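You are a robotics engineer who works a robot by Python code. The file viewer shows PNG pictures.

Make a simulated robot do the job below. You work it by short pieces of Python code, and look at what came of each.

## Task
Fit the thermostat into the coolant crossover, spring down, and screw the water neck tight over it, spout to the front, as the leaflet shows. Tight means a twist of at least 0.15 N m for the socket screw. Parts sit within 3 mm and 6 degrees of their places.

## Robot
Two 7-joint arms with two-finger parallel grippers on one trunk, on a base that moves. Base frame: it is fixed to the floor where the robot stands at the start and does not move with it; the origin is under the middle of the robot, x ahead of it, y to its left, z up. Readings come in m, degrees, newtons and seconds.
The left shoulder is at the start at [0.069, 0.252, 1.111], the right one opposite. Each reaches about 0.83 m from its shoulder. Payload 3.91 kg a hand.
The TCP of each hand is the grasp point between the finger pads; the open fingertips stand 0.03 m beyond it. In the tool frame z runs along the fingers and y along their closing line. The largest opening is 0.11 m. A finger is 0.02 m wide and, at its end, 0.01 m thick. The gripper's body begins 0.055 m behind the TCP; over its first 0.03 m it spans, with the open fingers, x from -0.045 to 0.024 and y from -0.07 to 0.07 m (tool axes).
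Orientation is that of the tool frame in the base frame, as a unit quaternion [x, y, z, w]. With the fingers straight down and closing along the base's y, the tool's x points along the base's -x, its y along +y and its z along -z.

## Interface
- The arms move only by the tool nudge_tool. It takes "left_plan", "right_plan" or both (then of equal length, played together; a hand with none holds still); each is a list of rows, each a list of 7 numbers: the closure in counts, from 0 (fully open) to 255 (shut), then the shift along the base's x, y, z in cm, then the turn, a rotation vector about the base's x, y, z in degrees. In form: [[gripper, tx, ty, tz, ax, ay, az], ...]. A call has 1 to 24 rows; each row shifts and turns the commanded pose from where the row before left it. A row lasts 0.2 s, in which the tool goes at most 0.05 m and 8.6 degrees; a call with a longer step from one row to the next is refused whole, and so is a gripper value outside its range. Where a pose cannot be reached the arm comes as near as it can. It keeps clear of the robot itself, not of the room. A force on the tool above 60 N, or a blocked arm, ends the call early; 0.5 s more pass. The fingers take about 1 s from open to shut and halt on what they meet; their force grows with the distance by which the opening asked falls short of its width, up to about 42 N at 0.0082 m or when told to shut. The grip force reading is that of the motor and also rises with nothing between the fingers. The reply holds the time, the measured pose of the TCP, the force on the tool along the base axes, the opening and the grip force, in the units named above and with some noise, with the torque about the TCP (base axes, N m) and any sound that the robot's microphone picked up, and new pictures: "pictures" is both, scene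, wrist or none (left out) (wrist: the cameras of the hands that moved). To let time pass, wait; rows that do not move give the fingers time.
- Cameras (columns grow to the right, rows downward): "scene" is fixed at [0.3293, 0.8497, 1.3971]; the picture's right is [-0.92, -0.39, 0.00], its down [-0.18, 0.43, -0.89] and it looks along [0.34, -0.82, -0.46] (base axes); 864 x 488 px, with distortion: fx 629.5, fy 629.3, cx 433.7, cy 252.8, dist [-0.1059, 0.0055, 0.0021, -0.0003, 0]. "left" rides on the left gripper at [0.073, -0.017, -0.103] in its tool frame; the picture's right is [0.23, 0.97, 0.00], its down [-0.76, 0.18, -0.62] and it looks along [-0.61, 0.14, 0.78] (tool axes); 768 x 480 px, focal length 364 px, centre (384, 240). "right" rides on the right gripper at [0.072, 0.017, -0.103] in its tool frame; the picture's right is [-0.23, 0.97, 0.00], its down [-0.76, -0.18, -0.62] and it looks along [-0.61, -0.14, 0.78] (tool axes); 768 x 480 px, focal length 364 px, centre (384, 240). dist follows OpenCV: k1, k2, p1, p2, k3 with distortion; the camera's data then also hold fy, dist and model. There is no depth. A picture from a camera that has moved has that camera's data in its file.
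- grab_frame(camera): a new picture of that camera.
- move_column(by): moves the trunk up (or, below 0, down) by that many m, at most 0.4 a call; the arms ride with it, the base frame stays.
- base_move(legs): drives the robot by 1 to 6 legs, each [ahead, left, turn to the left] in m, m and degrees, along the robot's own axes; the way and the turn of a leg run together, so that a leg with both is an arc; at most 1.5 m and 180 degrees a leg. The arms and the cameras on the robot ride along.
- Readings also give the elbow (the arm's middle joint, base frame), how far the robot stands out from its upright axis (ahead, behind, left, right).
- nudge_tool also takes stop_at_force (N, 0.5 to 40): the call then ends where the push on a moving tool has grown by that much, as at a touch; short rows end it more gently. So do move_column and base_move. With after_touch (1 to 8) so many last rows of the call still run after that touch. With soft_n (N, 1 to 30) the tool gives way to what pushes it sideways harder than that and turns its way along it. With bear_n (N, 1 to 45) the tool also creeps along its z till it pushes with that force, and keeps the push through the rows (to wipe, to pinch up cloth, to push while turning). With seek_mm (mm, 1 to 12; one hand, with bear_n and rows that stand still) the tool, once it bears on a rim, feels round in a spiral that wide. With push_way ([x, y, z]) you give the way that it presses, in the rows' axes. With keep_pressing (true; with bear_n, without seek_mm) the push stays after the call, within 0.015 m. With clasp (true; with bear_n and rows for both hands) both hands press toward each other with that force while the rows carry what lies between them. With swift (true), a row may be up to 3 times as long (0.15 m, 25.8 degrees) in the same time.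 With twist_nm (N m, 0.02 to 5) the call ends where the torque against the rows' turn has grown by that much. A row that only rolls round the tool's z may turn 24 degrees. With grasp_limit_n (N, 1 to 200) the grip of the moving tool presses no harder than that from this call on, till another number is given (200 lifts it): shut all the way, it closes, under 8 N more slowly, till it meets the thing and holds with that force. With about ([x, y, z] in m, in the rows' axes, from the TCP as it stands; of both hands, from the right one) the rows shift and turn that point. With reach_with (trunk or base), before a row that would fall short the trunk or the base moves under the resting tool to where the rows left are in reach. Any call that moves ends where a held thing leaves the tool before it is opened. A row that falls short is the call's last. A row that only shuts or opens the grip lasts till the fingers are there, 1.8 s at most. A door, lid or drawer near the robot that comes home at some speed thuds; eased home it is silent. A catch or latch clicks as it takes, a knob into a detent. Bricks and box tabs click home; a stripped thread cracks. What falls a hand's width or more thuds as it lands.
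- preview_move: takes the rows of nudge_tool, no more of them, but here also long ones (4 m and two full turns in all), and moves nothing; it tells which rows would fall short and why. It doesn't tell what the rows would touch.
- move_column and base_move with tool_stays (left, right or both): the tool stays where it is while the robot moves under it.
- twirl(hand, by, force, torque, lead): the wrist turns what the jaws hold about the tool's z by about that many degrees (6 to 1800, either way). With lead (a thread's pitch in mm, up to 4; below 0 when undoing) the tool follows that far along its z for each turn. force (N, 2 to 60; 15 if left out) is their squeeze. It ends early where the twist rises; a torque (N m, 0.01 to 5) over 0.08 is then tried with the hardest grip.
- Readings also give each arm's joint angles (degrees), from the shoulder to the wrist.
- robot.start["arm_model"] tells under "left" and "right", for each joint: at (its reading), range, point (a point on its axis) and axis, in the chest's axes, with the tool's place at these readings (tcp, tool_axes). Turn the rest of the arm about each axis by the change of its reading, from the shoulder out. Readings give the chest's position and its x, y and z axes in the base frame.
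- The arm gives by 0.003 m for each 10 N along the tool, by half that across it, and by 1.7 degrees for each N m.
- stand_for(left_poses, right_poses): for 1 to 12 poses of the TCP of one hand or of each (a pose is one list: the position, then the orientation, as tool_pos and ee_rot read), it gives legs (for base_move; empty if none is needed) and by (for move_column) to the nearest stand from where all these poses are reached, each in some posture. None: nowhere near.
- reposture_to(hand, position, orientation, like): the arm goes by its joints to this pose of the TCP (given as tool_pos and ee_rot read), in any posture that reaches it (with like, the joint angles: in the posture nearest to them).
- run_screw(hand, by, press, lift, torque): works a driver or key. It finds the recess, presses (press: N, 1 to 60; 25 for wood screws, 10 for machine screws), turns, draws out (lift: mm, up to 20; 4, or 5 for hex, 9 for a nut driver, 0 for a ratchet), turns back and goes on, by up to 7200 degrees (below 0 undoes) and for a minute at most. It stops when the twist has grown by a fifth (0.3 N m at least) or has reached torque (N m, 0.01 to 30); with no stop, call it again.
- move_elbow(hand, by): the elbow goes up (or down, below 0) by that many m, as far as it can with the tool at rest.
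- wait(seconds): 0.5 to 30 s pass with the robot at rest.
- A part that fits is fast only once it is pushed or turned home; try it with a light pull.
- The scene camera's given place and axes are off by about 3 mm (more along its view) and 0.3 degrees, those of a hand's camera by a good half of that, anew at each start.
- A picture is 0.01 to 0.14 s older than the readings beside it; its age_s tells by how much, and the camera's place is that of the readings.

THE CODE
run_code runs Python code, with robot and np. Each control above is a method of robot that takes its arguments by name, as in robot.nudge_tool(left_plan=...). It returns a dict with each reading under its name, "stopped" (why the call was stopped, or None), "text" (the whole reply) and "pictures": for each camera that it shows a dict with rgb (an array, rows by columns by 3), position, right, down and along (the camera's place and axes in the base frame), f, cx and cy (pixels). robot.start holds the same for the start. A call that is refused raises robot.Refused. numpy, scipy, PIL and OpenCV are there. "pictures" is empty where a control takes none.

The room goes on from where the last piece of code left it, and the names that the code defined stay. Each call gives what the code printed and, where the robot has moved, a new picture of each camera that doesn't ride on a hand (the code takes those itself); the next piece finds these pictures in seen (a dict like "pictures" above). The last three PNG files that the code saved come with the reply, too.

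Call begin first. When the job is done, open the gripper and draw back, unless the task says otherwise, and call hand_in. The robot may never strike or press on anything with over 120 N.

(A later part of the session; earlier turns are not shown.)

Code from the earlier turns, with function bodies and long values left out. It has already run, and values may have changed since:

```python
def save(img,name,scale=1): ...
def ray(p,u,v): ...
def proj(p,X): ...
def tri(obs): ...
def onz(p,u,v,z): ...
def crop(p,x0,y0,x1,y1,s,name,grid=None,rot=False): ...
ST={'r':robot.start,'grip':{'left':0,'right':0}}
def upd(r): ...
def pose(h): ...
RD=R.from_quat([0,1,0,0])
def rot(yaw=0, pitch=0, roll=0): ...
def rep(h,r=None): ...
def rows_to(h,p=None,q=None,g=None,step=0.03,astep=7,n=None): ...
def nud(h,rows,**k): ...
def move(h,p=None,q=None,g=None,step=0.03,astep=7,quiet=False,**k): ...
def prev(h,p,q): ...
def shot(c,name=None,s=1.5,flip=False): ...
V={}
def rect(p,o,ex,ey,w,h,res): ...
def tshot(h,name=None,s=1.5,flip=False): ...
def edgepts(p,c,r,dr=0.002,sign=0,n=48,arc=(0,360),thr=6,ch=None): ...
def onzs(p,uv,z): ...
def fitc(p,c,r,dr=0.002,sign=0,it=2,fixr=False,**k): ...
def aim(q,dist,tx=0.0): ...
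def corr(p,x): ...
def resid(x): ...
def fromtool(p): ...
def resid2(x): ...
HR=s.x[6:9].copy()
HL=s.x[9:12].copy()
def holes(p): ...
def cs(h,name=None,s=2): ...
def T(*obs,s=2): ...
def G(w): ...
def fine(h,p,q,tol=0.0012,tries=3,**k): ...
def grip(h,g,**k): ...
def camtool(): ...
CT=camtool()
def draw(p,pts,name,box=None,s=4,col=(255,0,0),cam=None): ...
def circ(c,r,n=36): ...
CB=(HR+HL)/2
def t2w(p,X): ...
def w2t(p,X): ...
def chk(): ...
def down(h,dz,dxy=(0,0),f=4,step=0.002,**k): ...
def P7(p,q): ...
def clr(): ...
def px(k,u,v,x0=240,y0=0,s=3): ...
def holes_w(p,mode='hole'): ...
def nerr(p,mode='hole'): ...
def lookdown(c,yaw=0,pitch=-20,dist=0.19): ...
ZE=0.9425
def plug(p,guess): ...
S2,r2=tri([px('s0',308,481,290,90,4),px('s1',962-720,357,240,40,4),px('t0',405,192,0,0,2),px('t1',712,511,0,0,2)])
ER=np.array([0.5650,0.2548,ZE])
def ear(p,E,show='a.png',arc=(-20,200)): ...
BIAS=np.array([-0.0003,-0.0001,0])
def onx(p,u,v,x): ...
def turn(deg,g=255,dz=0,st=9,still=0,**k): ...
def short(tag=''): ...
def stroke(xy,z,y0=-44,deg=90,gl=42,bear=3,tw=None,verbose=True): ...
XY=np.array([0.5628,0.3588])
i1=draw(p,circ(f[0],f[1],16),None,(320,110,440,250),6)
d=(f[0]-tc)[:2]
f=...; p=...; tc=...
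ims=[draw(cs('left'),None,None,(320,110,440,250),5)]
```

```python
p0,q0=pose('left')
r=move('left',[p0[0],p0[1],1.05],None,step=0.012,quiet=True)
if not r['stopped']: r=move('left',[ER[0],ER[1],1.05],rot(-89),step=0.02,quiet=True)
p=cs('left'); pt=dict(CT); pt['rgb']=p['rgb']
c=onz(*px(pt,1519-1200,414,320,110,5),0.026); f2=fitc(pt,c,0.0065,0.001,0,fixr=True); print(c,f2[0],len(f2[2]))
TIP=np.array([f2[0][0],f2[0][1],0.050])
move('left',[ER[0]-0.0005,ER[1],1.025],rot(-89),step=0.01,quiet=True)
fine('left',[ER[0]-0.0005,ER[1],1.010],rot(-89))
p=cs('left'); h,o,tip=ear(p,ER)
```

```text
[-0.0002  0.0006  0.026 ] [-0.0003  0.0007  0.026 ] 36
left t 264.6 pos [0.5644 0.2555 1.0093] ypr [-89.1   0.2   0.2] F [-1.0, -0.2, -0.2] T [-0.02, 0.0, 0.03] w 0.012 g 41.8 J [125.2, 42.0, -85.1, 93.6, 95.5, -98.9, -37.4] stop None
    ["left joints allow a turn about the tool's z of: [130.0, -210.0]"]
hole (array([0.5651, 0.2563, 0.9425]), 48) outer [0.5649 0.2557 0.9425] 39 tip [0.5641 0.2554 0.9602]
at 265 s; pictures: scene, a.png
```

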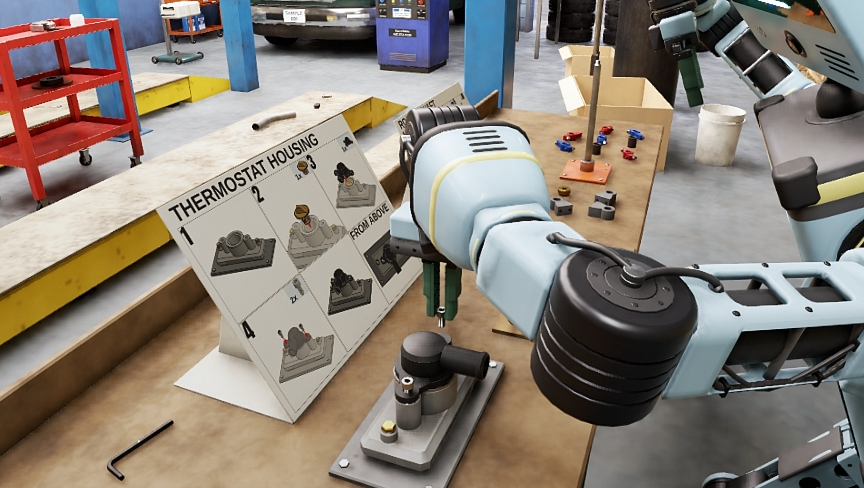

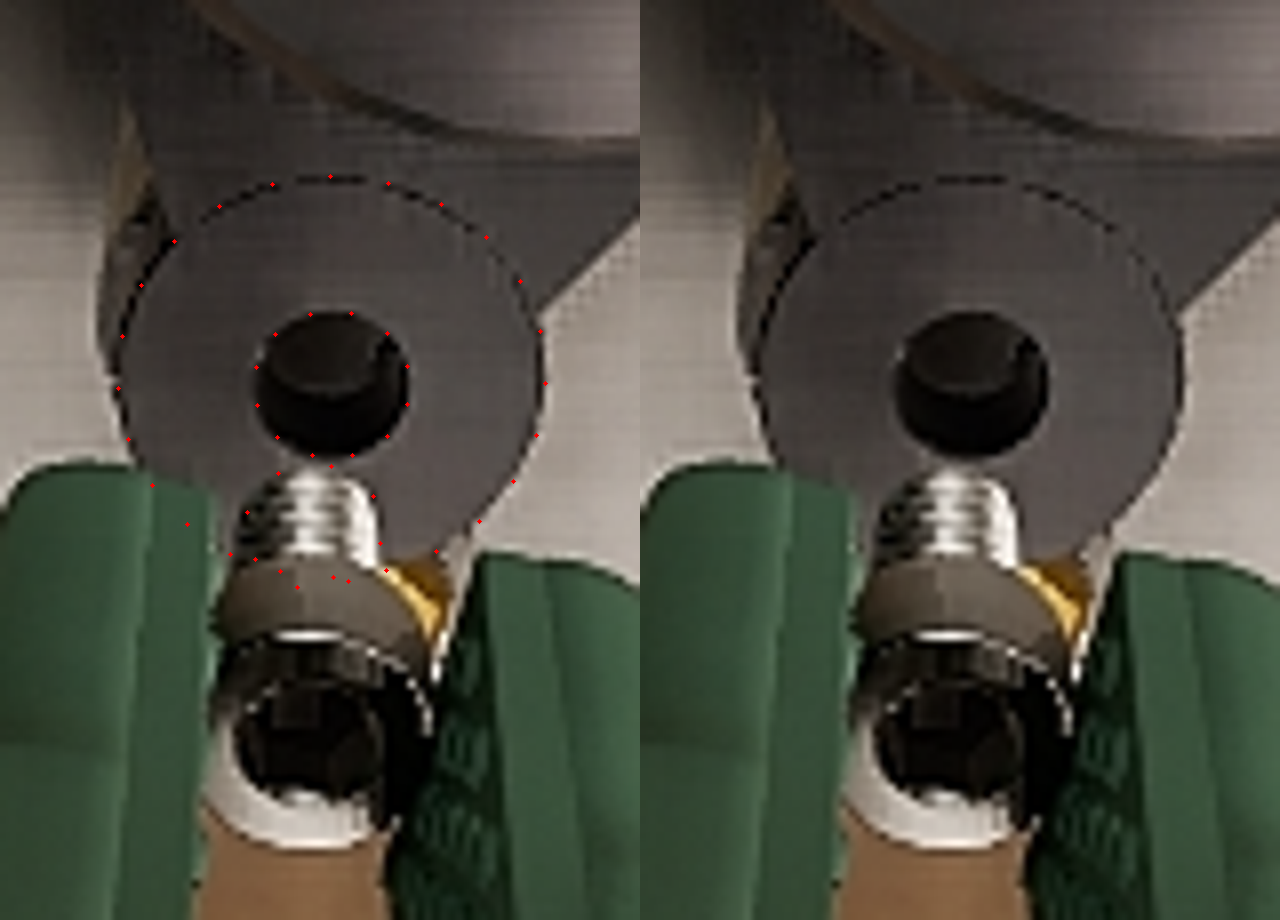

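```python
d=((h+o)/2+BIAS-tip)[:2]
down('left',0.008,d,f=3); p=cs('left'); h,o,tip=ear(p,ER,None,arc=(0,180))
d=(h+BIAS-tip)[:2]
down('left',0.005,d,f=3,step=0.0015); p=cs('left'); h,o,tip=ear(p,ER,arc=(10,170))
```

```text
left t 266.4 pos [0.5639 0.2554 1.0013] ypr [-89.1   0.2  -0. ] F [-0.3, 0.2, 0.4] T [0.0, -0.03, 0.0] w 0.012 g 42.5 J [124.3, 42.1, -85.2, 93.9, 94.8, -98.2, -37.4] stop None
    ["left joints allow a turn about the tool's z of: [130.0, -210.0]"]
hole (array([0.5643, 0.2549, 0.9425]), 48) outer [0.5642 0.2545 0.9425] 40 tip [0.5639 0.2545 0.9521]
left t 268.2 pos [0.5638 0.2562 0.9969] ypr [-89.1   0.2  -0. ] F [0.2, -0.6, -0.1] T [0.01, 0.01, -0.01] w 0.012 g 42.3 J [127.8, 42.4, -88.3, 94.1, 96.8, -96.7, -37.5] stop None
    ["left joints allow a turn about the tool's z of: [130.0, -210.0]"]
hole (array([0.5643, 0.256 , 0.9425]), 44) outer [0.5642 0.256  0.9425] 35 tip [0.5641 0.2556 0.9459]
at 269 s; pictures: scene, a.png
```

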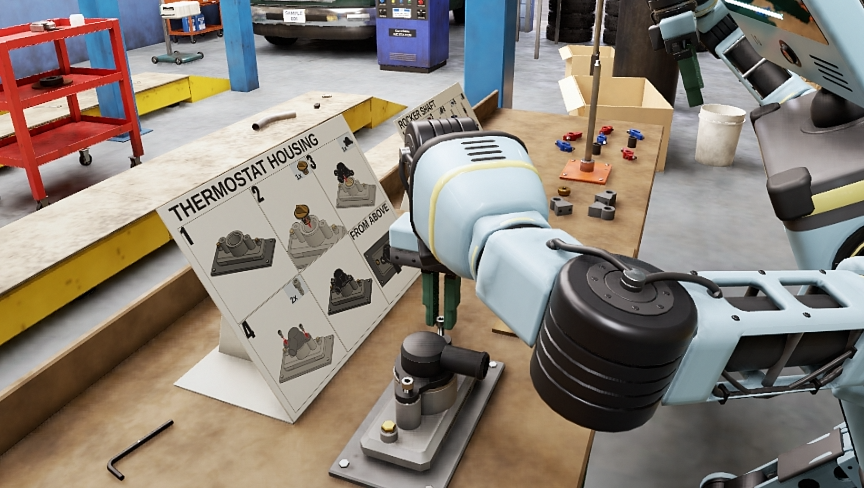

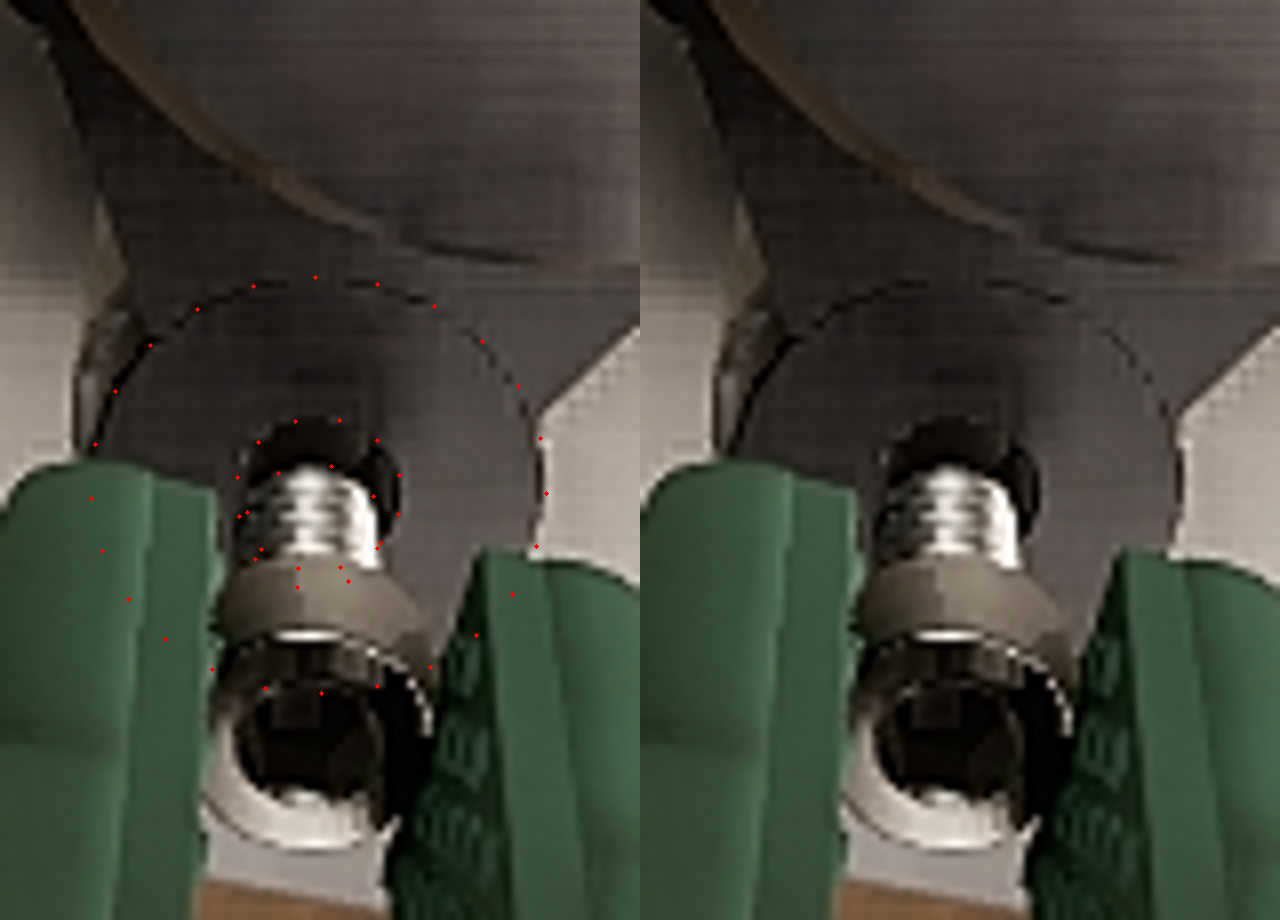

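```python
down('left',0.018,(0,0),f=3,step=0.0015); p=cs('left'); rep('left'); h,o,tip=ear(p,ER,arc=(10,170))
```

```text
left t 271.9 pos [0.5646 0.2547 0.9802] ypr [-89.2   0.2   0.3] F [1.3, -2.4, -0.3] T [-0.05, 0.0, 0.0] w 0.012 g 42.7 J [126.2, 42.6, -88.6, 94.8, 95.5, -95.3, -37.2] stop stopped in row 12 (left hand): the force on the tool changed by as much as was asked; the commanded pose now lies on the row's line, as far along as the tool got
    ["left joints allow a turn about the tool's z of: [130.0, -210.0]", "stopped in row 12 (left hand): the force on the tool changed by as much as was asked; the commanded pose now lies on the row's line, as far along as the tool got"]
left t 272.4 pos [0.5646 0.2547 0.9802] ypr [-89.2   0.2   0.3] F [1.1, -3.1, -0.2] T [-0.04, -0.02, 0.03] w 0.012 g 41.8 J [126.1, 42.6, -88.5, 94.8, 95.5, -95.3, -37.2] stop None
hole (array([0.5643, 0.2525, 0.9425]), 28) outer [0.5648 0.2545 0.9425] 27 tip [0.5649 0.2524 0.9299]
at 272 s; pictures: scene, a.png
```

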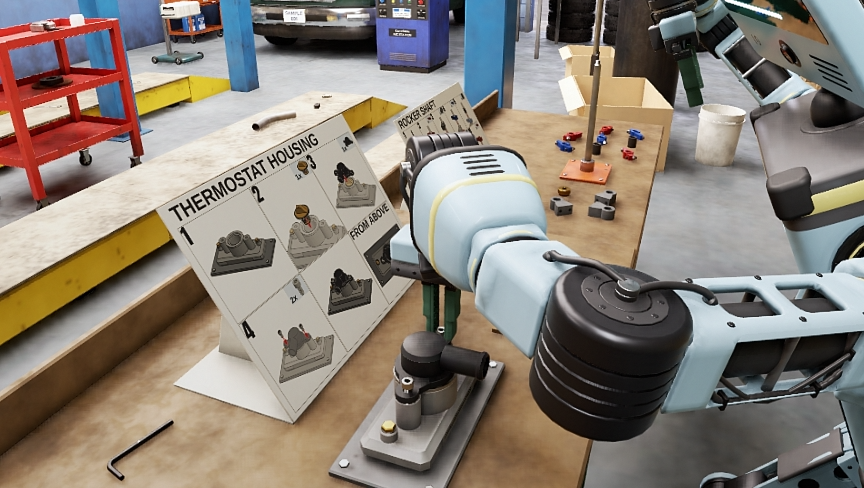

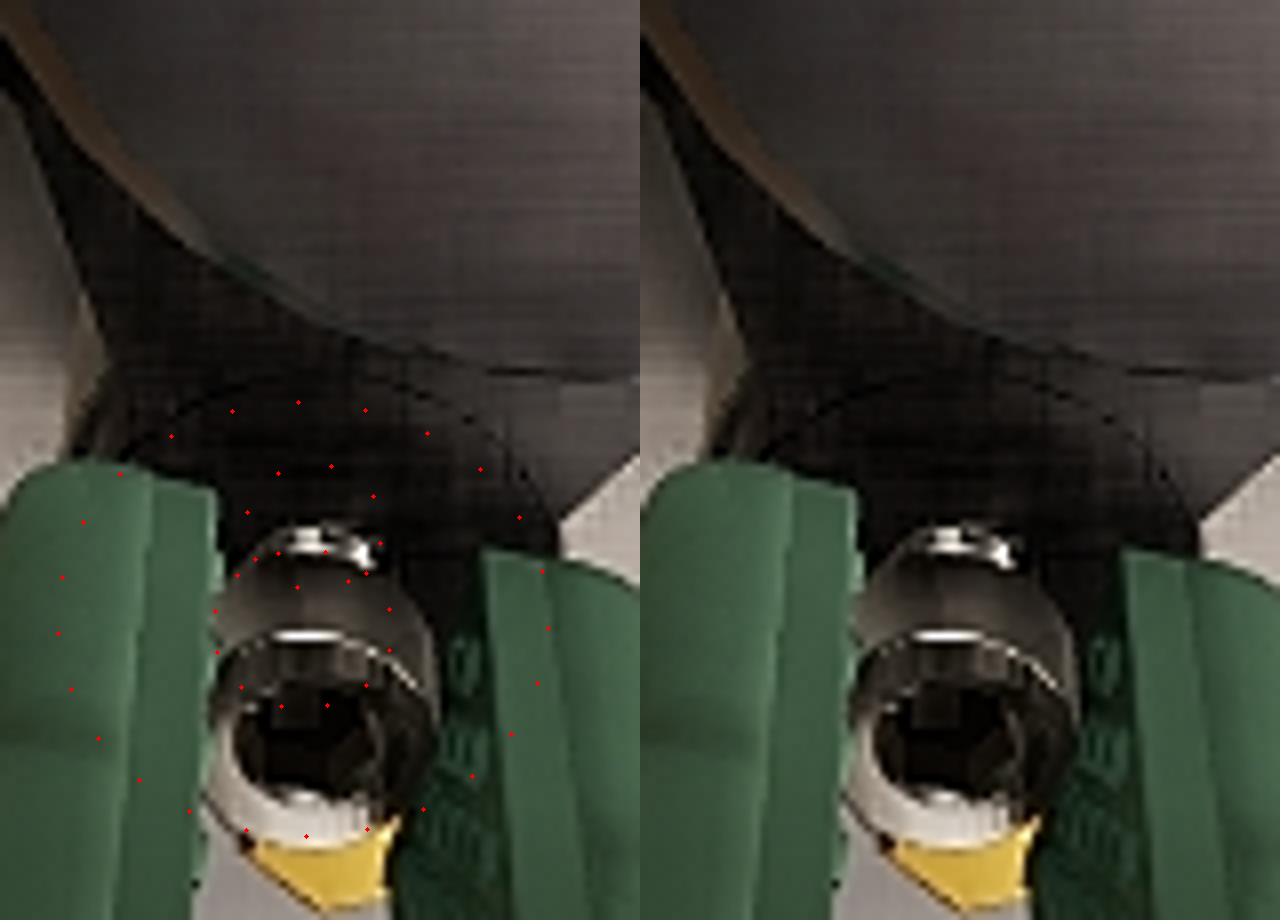

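```python
r=turn(45,bear_n=4,st=6,still=3); short('turn')
def stroke(xy,z,y0=-44,deg=90,gl=200,bear=3,tw=None,verbose=False,st=8.2):
    nud('left',[[G(0.020),0,0,0,0,0,0]])
    tgt=np.array([xy[0],xy[1],z])
    move('left',tgt,rot(y0),astep=8.3,quiet=True)
    if np.linalg.norm(pose('left')[0]-tgt)>0.0013: move('left',(tgt*0.7+0.3*pose('left')[0]),rot(y0),quiet=True)
    nud('left',[[255,0,0,0,0,0,0]],grasp_limit_n=gl)
    if verbose: short(' grip')
    k={}
    if bear: k['bear_n']=bear
    if tw: k['twist_nm']=tw
    r=turn(deg,dz=-0.00125*deg/360,st=st,still=3,**k); short('turn')
    return r
for i in range(5):
    r=stroke(HR,0.9805-0.0003*i,tw=0.15,verbose=True)
    if r['stopped']: break
p=cs('left'); draw(p,None,'a.png',(300,100,470,260),6)
```

```text
turn [0.5642 0.255  0.98  ] yaw -133.8 F [1.9, -2.4, 5.3] T [0.01, 0.06, 0.01] w 0.012 g 41.7 
 grip [0.5644 0.2558 0.9798] yaw -43.7 F [2.3, 1.6, 0.5] T [0.03, -0.03, 0.02] w 0.0113 g 42.3 
turn [0.5659 0.2553 0.9782] yaw -133.7 F [4.3, 1.7, 4.0] T [0.06, -0.15, 0.02] w 0.0113 g 42.5 
 grip [0.5637 0.2556 0.9809] yaw -44.1 F [3.0, 1.9, 0.2] T [0.05, -0.02, 0.02] w 0.0122 g 42.2 
turn [0.5667 0.2559 0.9797] yaw -133.9 F [9.1, 1.9, 2.0] T [0.09, -0.18, 0.03] w 0.0122 g 42.4 
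 grip [0.5645 0.2555 0.9813] yaw -43.8 F [5.3, 5.3, -0.6] T [0.03, -0.07, 0.02] w 0.0111 g 41.9 
turn [0.5648 0.2558 0.9793] yaw -133.9 F [8.3, 5.2, 1.7] T [0.14, -0.23, 0.03] w 0.0111 g 41.7 
 grip [0.5634 0.2549 0.9775] yaw -44.0 F [4.4, 5.6, -0.6] T [0.04, -0.08, 0.01] w 0.0116 g 42.2 
turn [0.5658 0.2566 0.9777] yaw -133.7 F [7.6, 4.5, 3.8] T [0.12, -0.13, 0.0] w 0.0116 g 41.7 
 grip [0.5651 0.2548 0.9786] yaw -43.9 F [6.6, 5.0, 0.5] T [0.03, -0.07, 0.02] w 0.0119 g 42.7 
turn [0.5652 0.2547 0.9782] yaw -133.9 F [6.4, 4.8, 5.0] T [0.08, -0.15, -0.01] w 0.0119 g 42.2
at 314 s; pictures: scene, a.png
```

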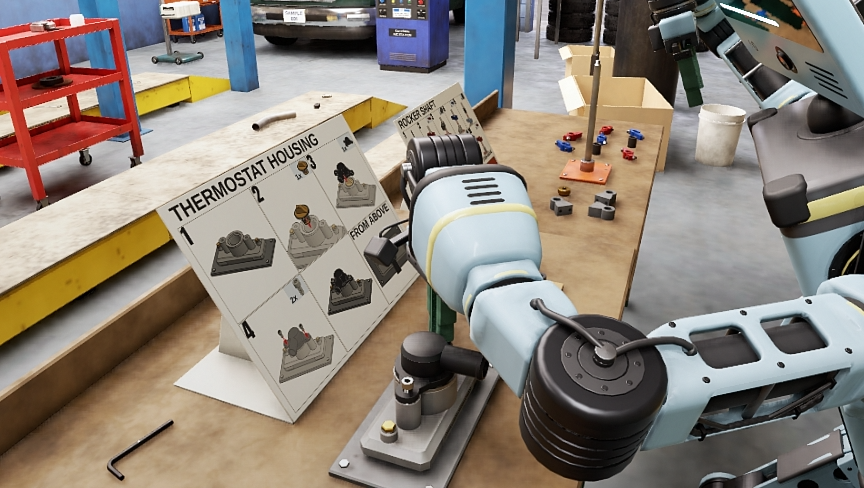

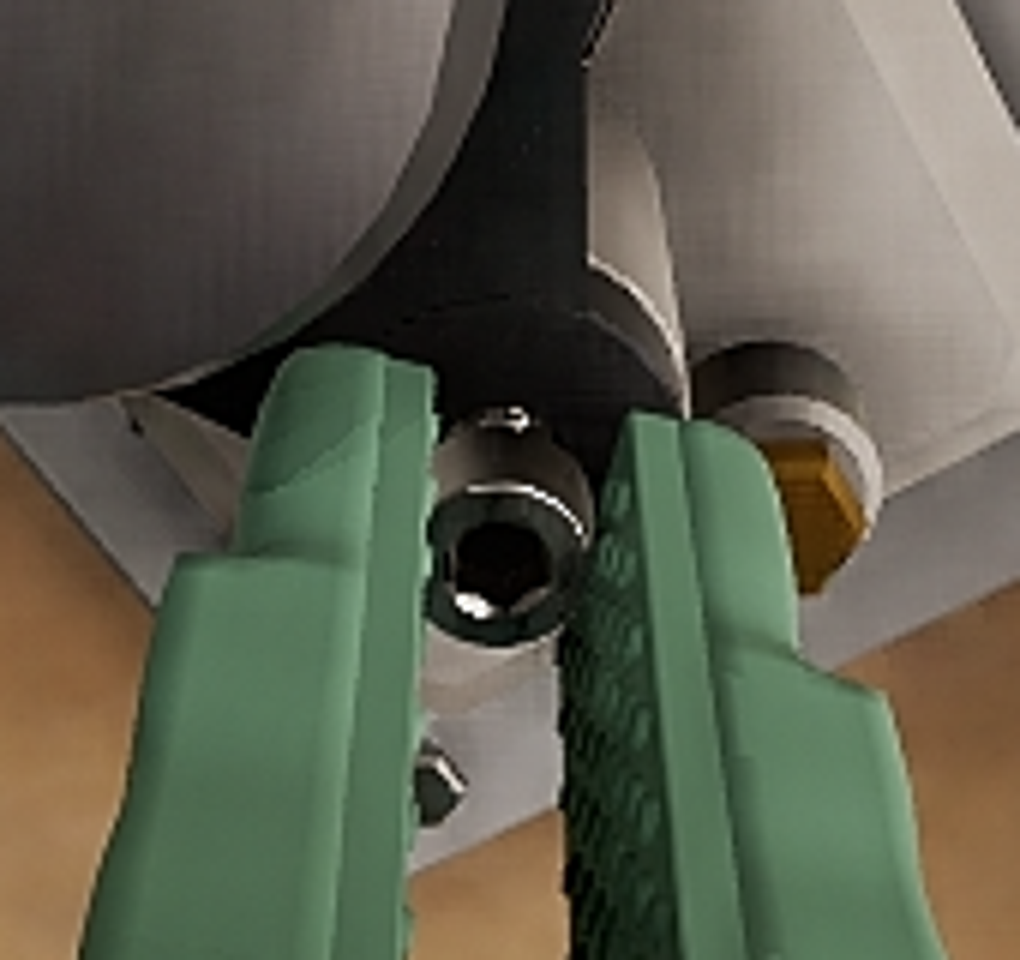

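```python
def heads(tag,show=True):
    res={}
    for yaw in(-179,1):
        if abs(((pose('left')[1]*RD.inv()).as_euler('ZYX',degrees=True)[0]-yaw+180)%360-180)>120: move('left',[CB[0],CB[1],1.025],rot(-89),quiet=True)
        move('left',[CB[0],CB[1],1.025],rot(yaw),g=0,quiet=True)
        res[yaw]=cs('left'); V[tag+str(yaw)]=res[yaw]
    return res
def headfit(res,zg=0.953):
    ims=[]
    for nm,c in(('L',HL),('R',HR)):
        obs=[];obe=[]
        for yaw,p in res.items():
            best=None
            for z in np.arange(0.949,0.958,0.002):
                f=fitc(p,[c[0]+0.0005,c[1]+0.0003,z],0.0064,0.0015,-1,fixr=True)
                if f is not None and (best is None or len(f[2])>len(best[2])): best=f
            e=fitc(p,[c[0]+0.001,c[1]+0.0005,ZE],0.0133,0.0012,0,fixr=True,arc=((90,270) if yaw==-179 else (-90,90)))
            e=fitc(p,[c[0]+0.001,c[1]+0.0005,ZE],0.0133,0.0015,0,fixr=True)
            obs.append((p,*proj(p,best[0])[0])); obe.append((p,*proj(p,e[0])[0]))
            u,v=proj(p,e[0])[0].astype(int)
            ims.append(draw(p,np.r_[circ(best[0],0.0064,12),circ(e[0],0.0133,24)],None,(u-40,v-40,u+40,v+40),5))
        H=tri(obs)[0];E=tri(obe)[0]; print(nm,'head',H,'ear',E,'diff mm',(H-E)*1000)
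    save(np.hstack(ims),'a.png')
nud('left',[[G(0.022),0,0,0,0,0,0]]); move('left',[0.565,0.255,1.025],None,step=0.008,quiet=True)
res=heads('m1'); headfit(res)
```

```text
L head [0.5629 0.3606 0.9557] ear [0.5633 0.3611 0.9432] diff mm [-0.4002 -0.5002 12.5213]
R head [0.5649 0.2556 0.9553] ear [0.5652 0.2561 0.9435] diff mm [-0.2709 -0.5213 11.7888]
at 327 s; pictures: scene, a.png
```

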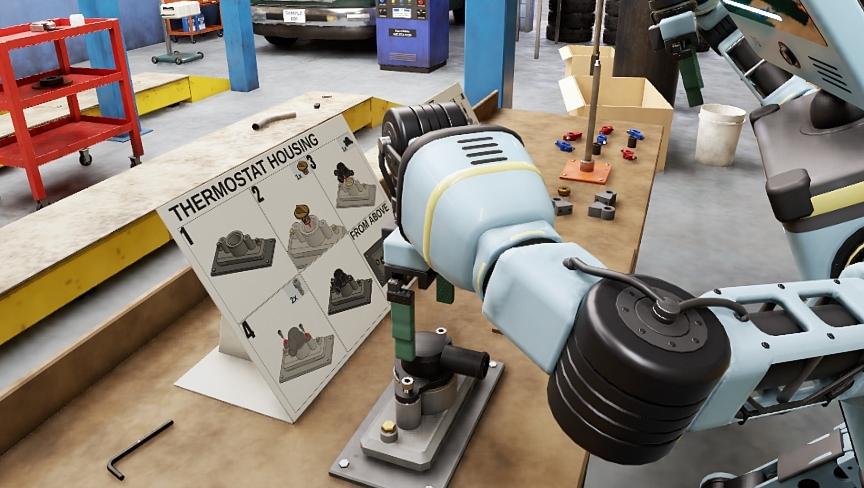

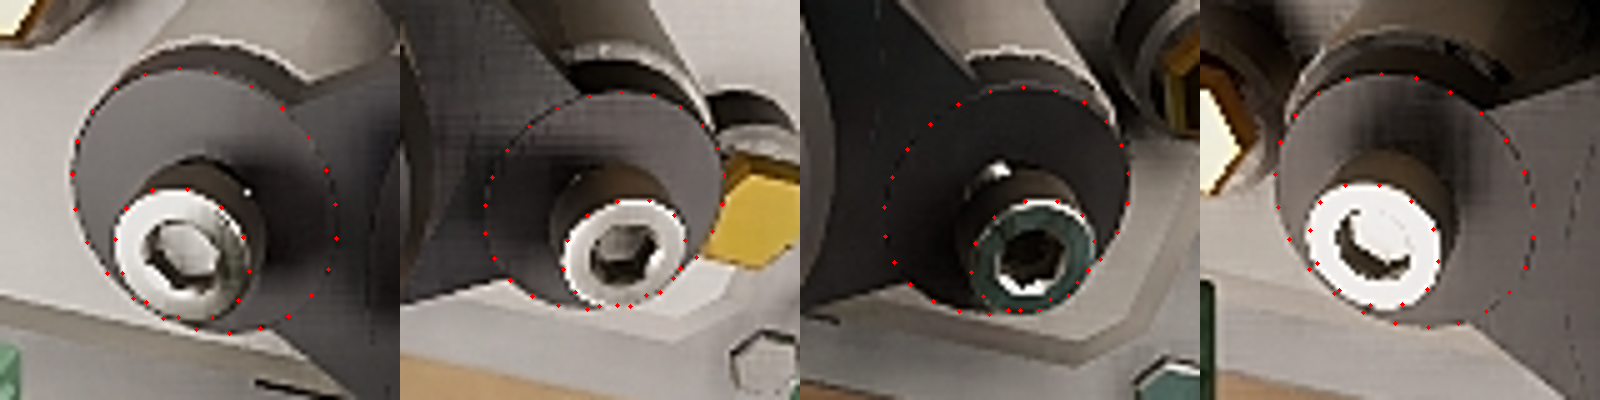

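```python
XR=np.array([0.5650,0.2552]); XL=np.array([0.5626,0.3590])
move('left',[XR[0],XR[1],1.01],rot(-44),g=G(0.020),quiet=True)
fine('left',[XR[0],XR[1],0.995],rot(-44))
r=down('left',0.015,f=4,step=0.003)
nR=495
if not r['stopped']:
  for i in range(10):
    r=stroke(XR,0.9800-0.00025*i,tw=0.15,bear=0); nR+=90
    if r['stopped']: break
p=cs('left'); draw(p,None,'a.png',(300,100,470,260),6)
```

```text
left t 330.2 pos [0.5645 0.2563 0.9949] ypr [-44.   -0.3   0. ] F [0.0, 0.4, 0.3] T [0.02, 0.0, 0.01] w 0.0202 g 0.2 J [123.6, 42.0, -83.7, 93.8, 94.0, -99.3, 7.8] stop None
    ["left joints allow a turn about the tool's z of: [180.0, -160.0]"]
left t 331.6 pos [0.5661 0.2569 0.9789] ypr [-44.   -0.3   0. ] F [0.6, -0.3, -0.2] T [0.01, 0.01, 0.03] w 0.0202 g 0.2 J [122.0, 42.2, -84.1, 94.0, 92.8, -97.9, 7.6] stop None
    ["left joints allow a turn about the tool's z of: [180.0, -160.0]"]
turn [0.564  0.2551 0.9792] yaw -133.8 F [6.4, -0.6, -0.2] T [0.0, -0.1, 0.01] w 0.0116 g 42.2 
turn [0.5649 0.2553 0.9808] yaw -134.0 F [1.4, -1.4, -0.3] T [-0.02, 0.01, 0.0] w 0.0114 g 42.0 
turn [0.5674 0.2553 0.9793] yaw -134.1 F [1.3, 2.9, -0.5] T [0.0, -0.07, 0.01] w 0.0113 g 42.2 
turn [0.5647 0.2554 0.9777] yaw -134.2 F [0.2, -2.6, -0.2] T [0.0, 0.0, 0.01] w 0.0117 g 41.8 
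turn [0.565  0.256  0.9804] yaw -133.6 F [-1.6, 2.0, 1.7] T [-0.01, 0.0, -0.01] w 0.0106 g 41.7 
turn [0.5662 0.2551 0.9767] yaw -134.3 F [2.4, -1.6, -0.1] T [0.04, -0.11, 0.03] w 0.0125 g 41.6 
turn [0.5644 0.2547 0.9777] yaw -133.9 F [0.6, -3.0, -1.8] T [-0.06, -0.06, -0.05] w 0.011 g 42.2 
turn [0.5651 0.2555 0.9803] yaw -134.1 F [2.7, 3.7, 2.1] T [0.01, -0.02, -0.01] w 0.012 g 42.2 
turn [0.5648 0.2552 0.9779] yaw -134.4 F [0.2, -0.5, -0.3] T [-0.03, 0.02, 0.0] w 0.0111 g 41.9 
turn [0.5642 0.2543 0.9783] yaw -134.1 F [0.8, -2.9, 0.0] T [0.02, -0.04, -0.02] w 0.0121 g 42.1
at 404 s; pictures: scene, a.png
```

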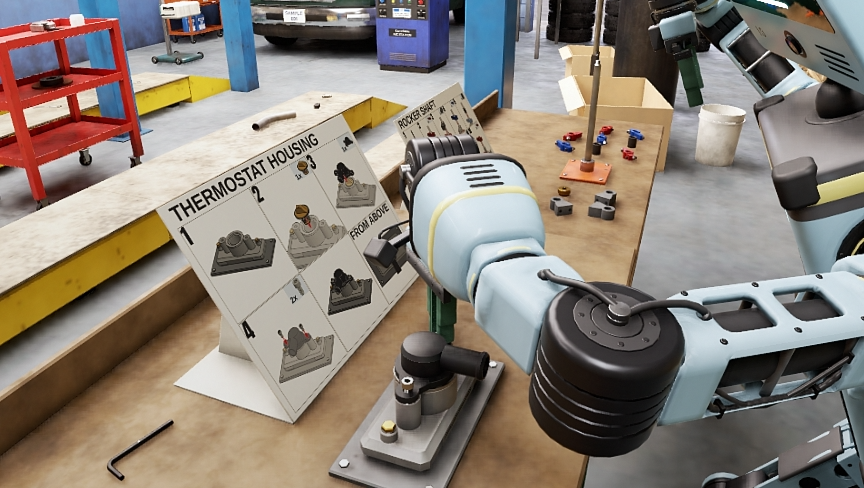

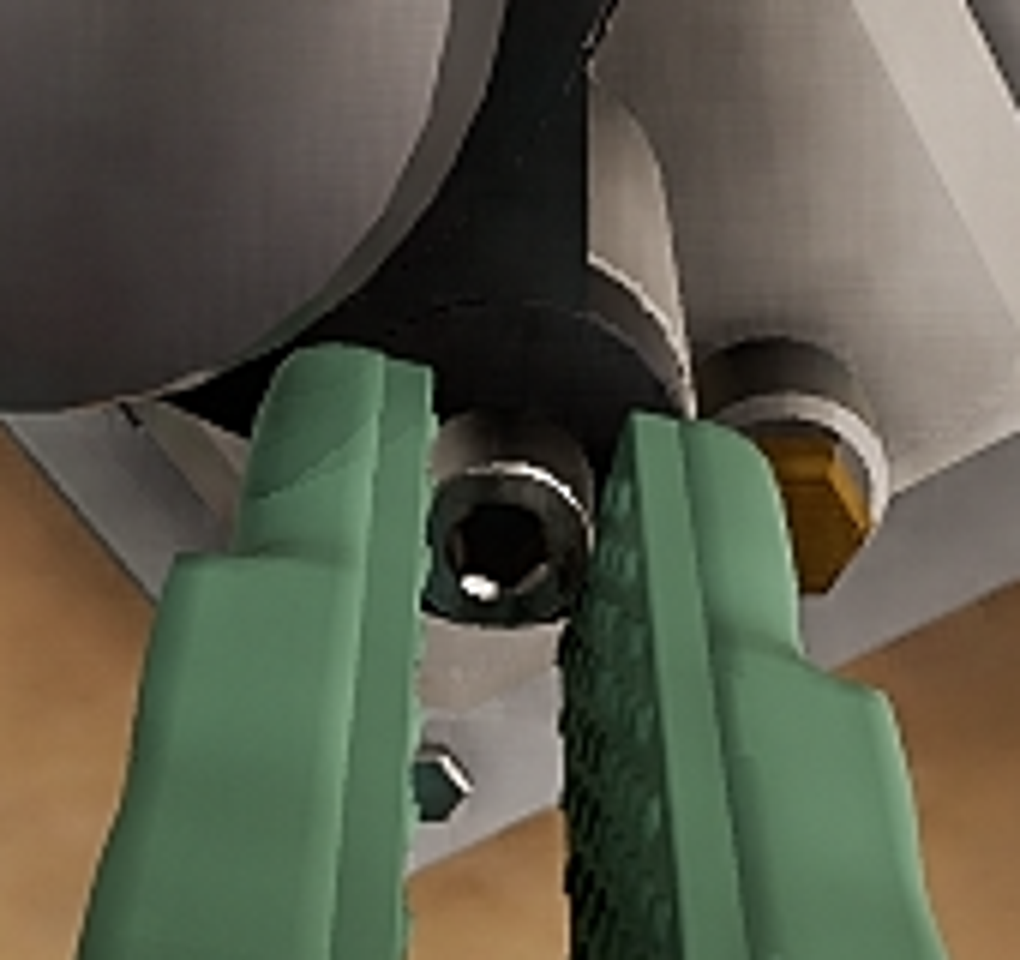

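```python
def switch(xy):
    nud('left',[[G(0.020),0,0,0,0,0,0]]); p0,_=pose('left')
    move('left',[p0[0],p0[1],1.025],None,step=0.008,quiet=True)
    move('left',[xy[0],xy[1],1.025],rot(-44),quiet=True)
    move('left',[xy[0],xy[1],1.0],rot(-44),step=0.008,quiet=True)
    fine('left',[xy[0],xy[1],0.995],rot(-44))
    return down('left',0.014,f=4,step=0.003)
r=switch(XL); nL=315
if not r['stopped']:
  for i in range(13):
    r=stroke(XL,0.9808-0.00025*i,tw=0.15,bear=0); nL+=90
    if r['stopped']: break
p=cs('left'); draw(p,None,'a.png',(300,100,470,260),6)
```

```text
left t 411.7 pos [0.5619 0.3591 0.997 ] ypr [-44.1   0.2   0.3] F [0.1, -0.5, 0.2] T [0.01, -0.01, 0.0] w 0.0201 g 0.0 J [121.1, 53.7, -81.5, 93.0, 91.7, -100.3, -5.1] stop None
    ["left joints allow a turn about the tool's z of: [160.0, -170.0]"]
left t 413.1 pos [0.5619 0.358  0.9821] ypr [-44.    0.1   0.4] F [-1.0, -0.3, -0.2] T [0.02, 0.02, -0.02] w 0.0201 g 0.0 J [119.6, 53.8, -81.7, 93.3, 90.7, -98.9, -5.0] stop None
    ["left joints allow a turn about the tool's z of: [160.0, -170.0]"]
turn [0.5634 0.3579 0.9809] yaw -133.8 F [4.8, 1.3, 0.1] T [0.07, -0.07, 0.02] w 0.0119 g 41.7 
turn [0.5641 0.3588 0.9809] yaw -134.2 F [3.8, 4.4, 0.6] T [0.09, -0.17, 0.03] w 0.0115 g 42.0 
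turn [0.5637 0.3599 0.9802] yaw -133.8 F [8.1, 2.7, 0.3] T [0.08, -0.2, 0.03] w 0.0121 g 42.0 
turn [0.5643 0.3599 0.9796] yaw -134.1 F [6.3, 1.4, -0.7] T [0.07, -0.25, 0.02] w 0.0113 g 42.0 
turn [0.5639 0.3594 0.9807] yaw -133.8 F [10.6, 4.1, 0.4] T [0.05, -0.37, -0.03] w 0.0119 g 42.4 
turn [0.5658 0.3606 0.9781] yaw -133.6 F [11.9, 1.7, -0.4] T [0.17, -0.35, 0.0] w 0.0118 g 41.9 
turn [0.5636 0.3596 0.9795] yaw -133.8 F [11.8, 7.0, -0.3] T [0.24, -0.38, 0.05] w 0.0116 g 42.6 
turn [0.5638 0.3587 0.9799] yaw -134.1 F [9.5, 6.0, 4.3] T [0.22, -0.32, -0.05] w 0.0105 g 42.4 
turn [0.564  0.3608 0.9782] yaw -133.6 F [2.8, 4.0, -0.1] T [0.03, -0.22, -0.01] w 0.0121 g 41.9 
turn [0.5641 0.3581 0.9803] yaw -134.2 F [6.3, 1.9, 0.4] T [0.13, -0.23, 0.0] w 0.0105 g 41.9 
turn [0.5645 0.3606 0.9804] yaw -133.9 F [5.8, 2.3, 0.4] T [0.08, -0.18, 0.01] w 0.0106 g 42.0 
turn [0.5635 0.3594 0.9775] yaw -134.4 F [1.7, -2.5, 0.4] T [-0.02, -0.05, 0.04] w 0.0122 g 42.0 
turn [0.5635 0.3593 0.9782] yaw -133.8 F [3.8, 2.8, 0.3] T [0.13, -0.19, 0.0] w 0.0106 g 42.2
at 511 s; pictures: scene, a.png
```

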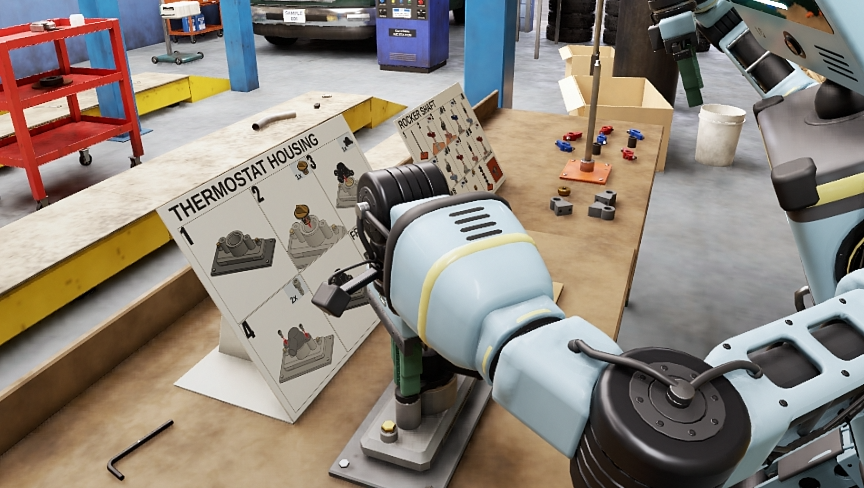

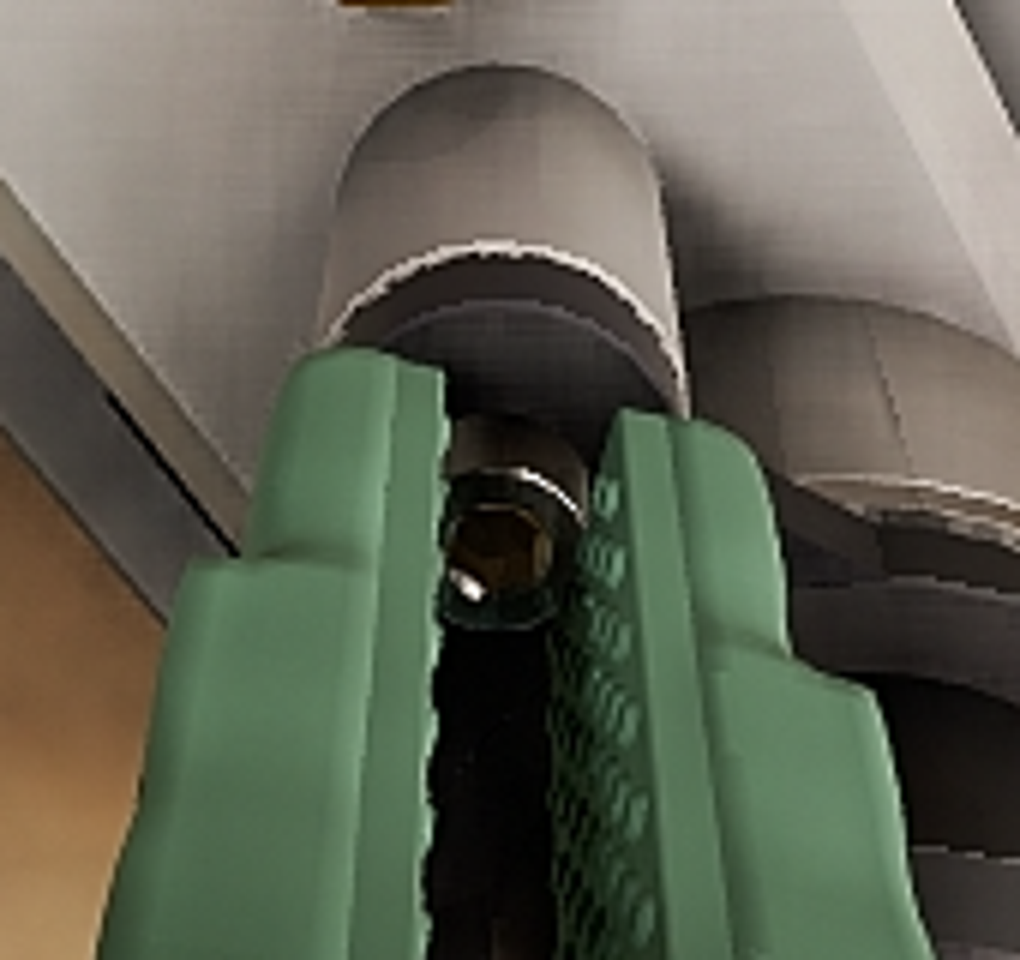

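```python
XL=np.array([0.5636,0.3594])
for i in range(5):
    r=stroke(XL,0.9773,tw=0.15,bear=0,st=5,verbose=True); nL+=90
    if r['stopped']: break
r=upd(robot.wait(seconds=1.0)); short('mean')
p=cs('left'); draw(p,None,'a.png',(300,100,470,260),6)
```

```text
grip [0.5629 0.3595 0.9783] yaw -44.0 F [3.0, 2.9, 0.1] T [0.01, -0.04, 0.0] w 0.0119 g 42.0 
turn [0.5632 0.3594 0.9781] yaw -133.8 F [4.6, 3.2, 0.4] T [0.06, -0.07, 0.03] w 0.0119 g 42.2 
 grip [0.5636 0.3604 0.9774] yaw -44.2 F [-0.8, -0.3, 0.4] T [0.0, 0.04, -0.05] w 0.0103 g 42.0 
turn [0.5639 0.3601 0.9771] yaw -133.9 F [-0.1, 0.8, -0.2] T [0.06, -0.06, -0.03] w 0.0102 g 42.2 
 grip [0.5634 0.3589 0.9785] yaw -43.9 F [-0.5, 0.8, -0.3] T [-0.02, -0.02, -0.02] w 0.012 g 42.4 
turn [0.5642 0.3586 0.9773] yaw -134.2 F [-1.9, 1.0, 1.9] T [0.0, 0.0, 0.02] w 0.012 g 42.2 
 grip [0.5634 0.359  0.9774] yaw -43.8 F [0.4, 0.4, 0.2] T [0.01, -0.03, 0.01] w 0.0112 g 41.7 
turn [0.5633 0.3598 0.9761] yaw -134.1 F [1.6, 2.2, -3.2] T [-0.01, -0.05, 0.01] w 0.0107 g 42.0 
 grip [0.5642 0.3591 0.9782] yaw -44.0 F [-0.7, -0.5, -0.1] T [0.0, 0.03, 0.01] w 0.0118 g 41.9 
turn [0.5642 0.3601 0.9785] yaw -124.1 F [-0.3, 0.9, -0.2] T [0.01, -0.03, -0.03] w 0.0104 g 42.2 ['stopped in row 17 (left hand): the torque grew by the amount asked; the commanded pose is now the measured one']
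mean [0.5642 0.3601 0.9785] yaw -123.8 F [-0.7, 0.0, -0.1] T [0.0, 0.0, -0.02] w 0.0104 g 41.4
at 557 s; pictures: scene, a.png
```

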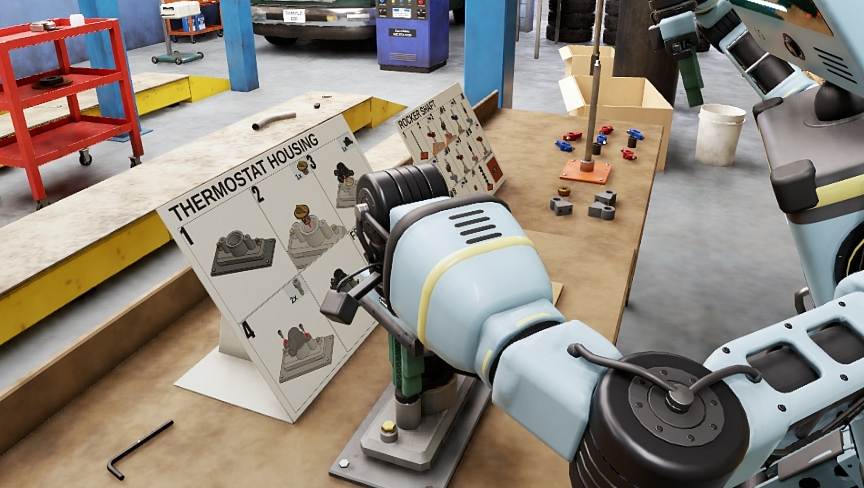

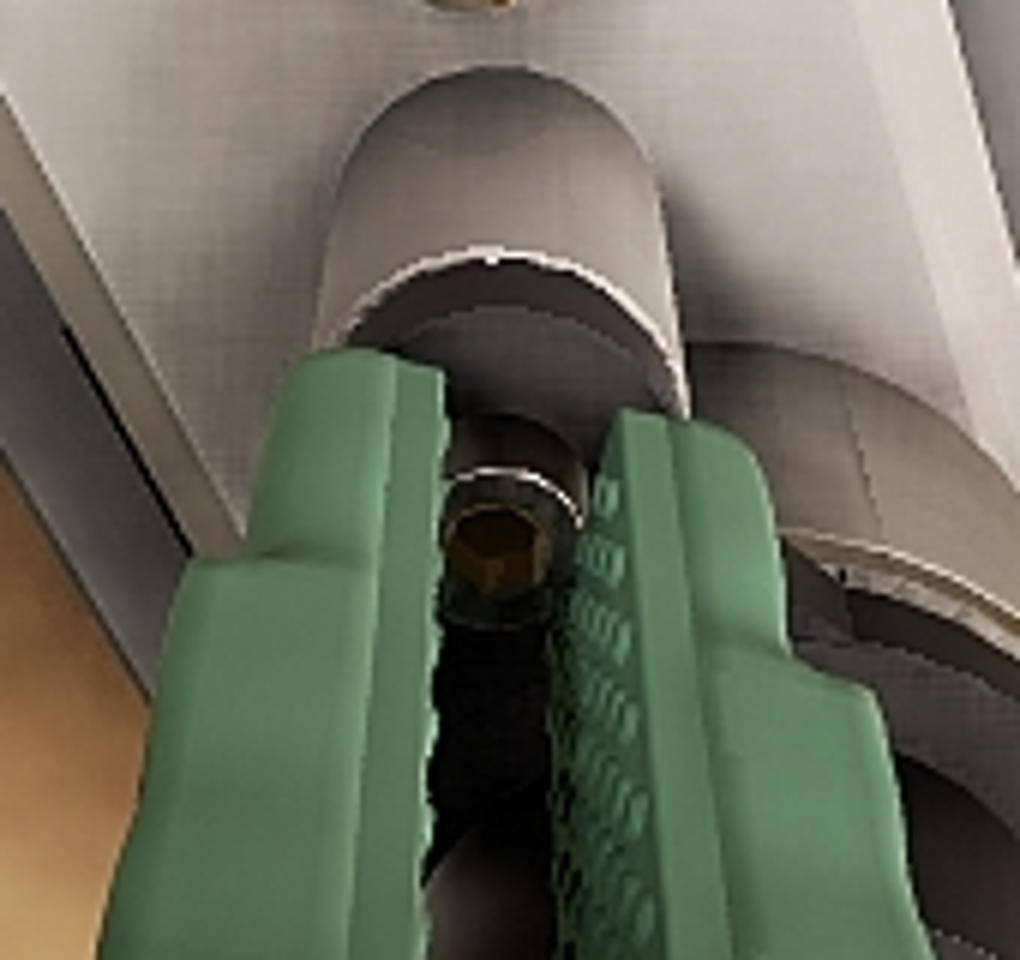

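```python
def creep(n,deg=2,lim=0.3):
    out=[]
    for i in range(n):
        r=turn(deg,st=1,still=5); short('step'); out.append(r['left_torque'][2])
        if r['stopped'] or abs(r['left_torque'][2])>lim: break
    return out
ims=[draw(shot('left'),None,None,(360,165,405,210),12)]
print(creep(8,2,0.2))
ims.append(draw(shot('left'),None,None,(360,165,405,210),12)); save(np.hstack(ims),'a.png')
```

```text
step [0.5641 0.36   0.9785] yaw -125.6 F [2.4, 0.7, -0.1] T [-0.01, -0.06, 0.04] w 0.0104 g 42.1 
step [0.5641 0.36   0.9785] yaw -127.5 F [2.8, 1.2, 0.2] T [0.0, -0.06, 0.03] w 0.0105 g 42.1 
step [0.5643 0.36   0.9785] yaw -129.4 F [-0.5, -0.5, -3.0] T [0.0, -0.02, 0.04] w 0.0105 g 42.2 
step [0.5644 0.36   0.9785] yaw -131.5 F [-0.2, -1.0, -0.1] T [0.01, -0.01, 0.08] w 0.0105 g 42.2 
step [0.5643 0.36   0.9785] yaw -133.5 F [0.4, -0.8, 0.2] T [-0.02, -0.01, 0.07] w 0.0105 g 41.9 
step [0.5642 0.3599 0.9785] yaw -135.6 F [3.5, 1.0, 0.3] T [-0.07, -0.06, 0.02] w 0.0105 g 42.3 
step [0.5641 0.3599 0.9785] yaw -137.4 F [2.8, 2.1, 0.1] T [-0.01, -0.09, 0.08] w 0.0105 g 41.8 
step [0.5642 0.3599 0.9785] yaw -139.5 F [3.8, -1.0, -0.3] T [0.07, -0.09, 0.03] w 0.0105 g 42.2 
[0.04, 0.03, 0.04, 0.08, 0.07, 0.02, 0.08, 0.03]
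at 569 s; pictures: scene, a.png
```

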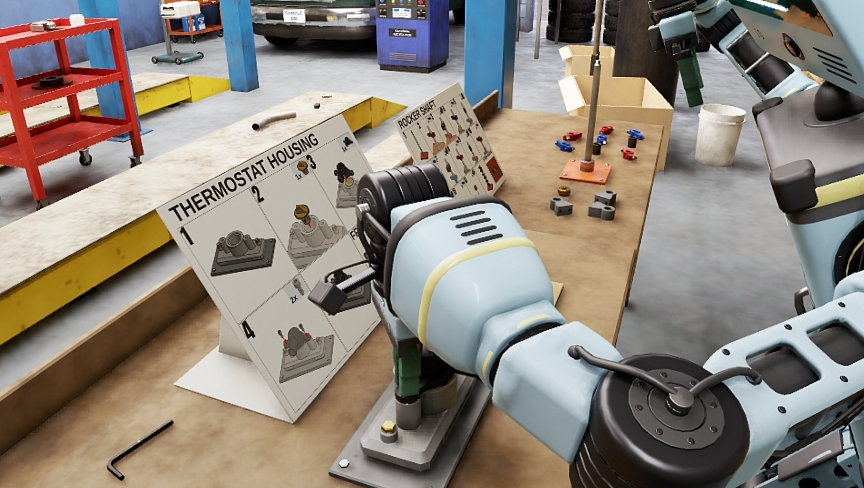

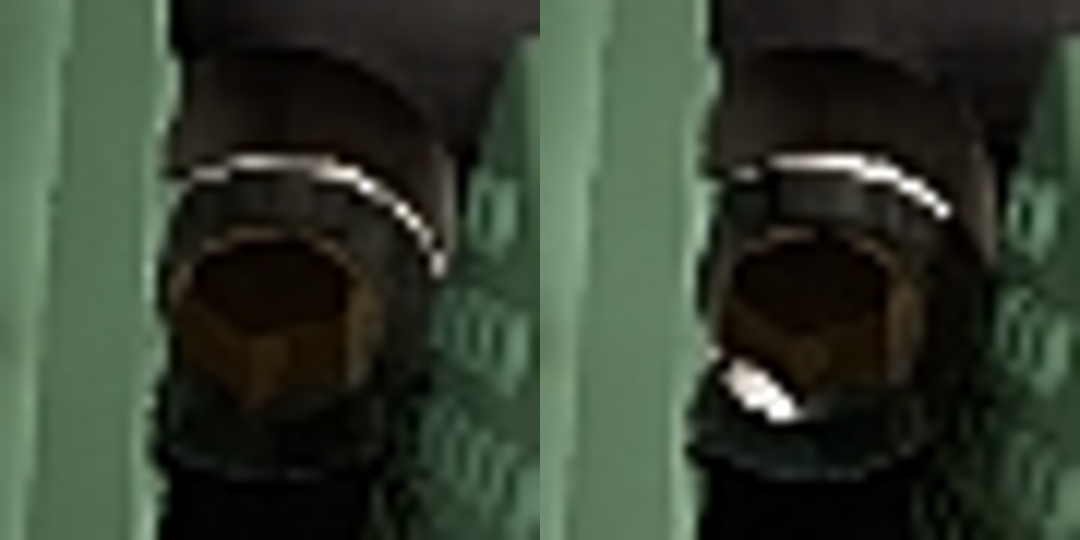

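```python
def tq(n=6):
    v=[];F=[]
    for i in range(n):
        r=upd(robot.wait(seconds=0.5)); v.append(r['left_torque']);F.append(r['left_contact_force'])
    return np.mean(v,0),np.std(v,0),np.mean(F,0)
def regrip(xy,z,y0=-44):
    nud('left',[[G(0.020),0,0,0,0,0,0]]); tgt=np.array([xy[0],xy[1],z])
    move('left',tgt,rot(y0),astep=8.3,quiet=True)
    for i in range(2):
        if np.linalg.norm(pose('left')[0]-tgt)>0.001: move('left',(tgt*0.7+0.3*pose('left')[0]),rot(y0),quiet=True)
    nud('left',[[255,0,0,0,0,0,0]],grasp_limit_n=200); short('grip')
def steps(n,deg=15,lim=0.3,tw=0.4,name='a.png'):
    ims=[draw(shot('left'),None,None,(360,165,405,210),5)]
    for i in range(n):
        r=turn(deg,st=2.5,still=2,twist_nm=tw); short('step'); m,s_,F=tq(4); print('     mean T',m,'sd',s_[2].round(3),'F',F)
        ims.append(draw(shot('left'),None,None,(360,165,405,210),5))
        if r['stopped'] or m[2]>lim: break
    save(np.hstack(ims),name); return m[2]
regrip(XL,0.9768); print(tq(4))
steps(6,15,lim=0.12)
```

```text
grip [0.5634 0.3589 0.9774] yaw -44.3 F [-1.8, -0.8, -0.1] T [0.0, 0.03, -0.01] w 0.012 g 41.8 
(array([-0.0075,  0.0325,  0.0125]), array([0.013 , 0.0043, 0.0043]), array([-1.   , -1.125, -0.375]))
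step [0.5628 0.3594 0.9782] yaw -59.1 F [-2.8, -2.2, -0.9] T [-0.02, 0.08, 0.0] w 0.0115 g 42.1 
     mean T [-0.01    0.0525  0.01  ] sd 0.021 F [-2.175 -1.775  0.25 ]
step [0.5626 0.3594 0.9782] yaw -74.2 F [0.8, -0.6, 3.3] T [-0.03, 0.01, -0.04] w 0.0107 g 42.0 
     mean T [-0.0075  0.01   -0.03  ] sd 0.0 F [ 0.45  -0.575  2.825]
step [0.5627 0.3596 0.9782] yaw -89.2 F [-0.8, -1.1, -2.5] T [-0.02, -0.07, 0.08] w 0.0106 g 42.2 
     mean T [0.0125 0.03   0.03  ] sd 0.025 F [-0.85  -0.45  -2.875]
step [0.5628 0.3596 0.9782] yaw -104.2 F [-0.6, -0.5, 2.5] T [0.02, 0.07, 0.07] w 0.0107 g 42.6 
     mean T [-0.0125 -0.0075  0.1025] sd 0.033 F [0.375 0.975 2.925]
step [0.5629 0.3597 0.9782] yaw -119.2 F [0.6, -0.4, 0.1] T [-0.03, -0.06, 0.18] w 0.0108 g 42.2 
     mean T [0.0125 0.005  0.125 ] sd 0.026 F [ 0.075 -0.425  0.25 ]
at 599 s; pictures: scene, a.png
```

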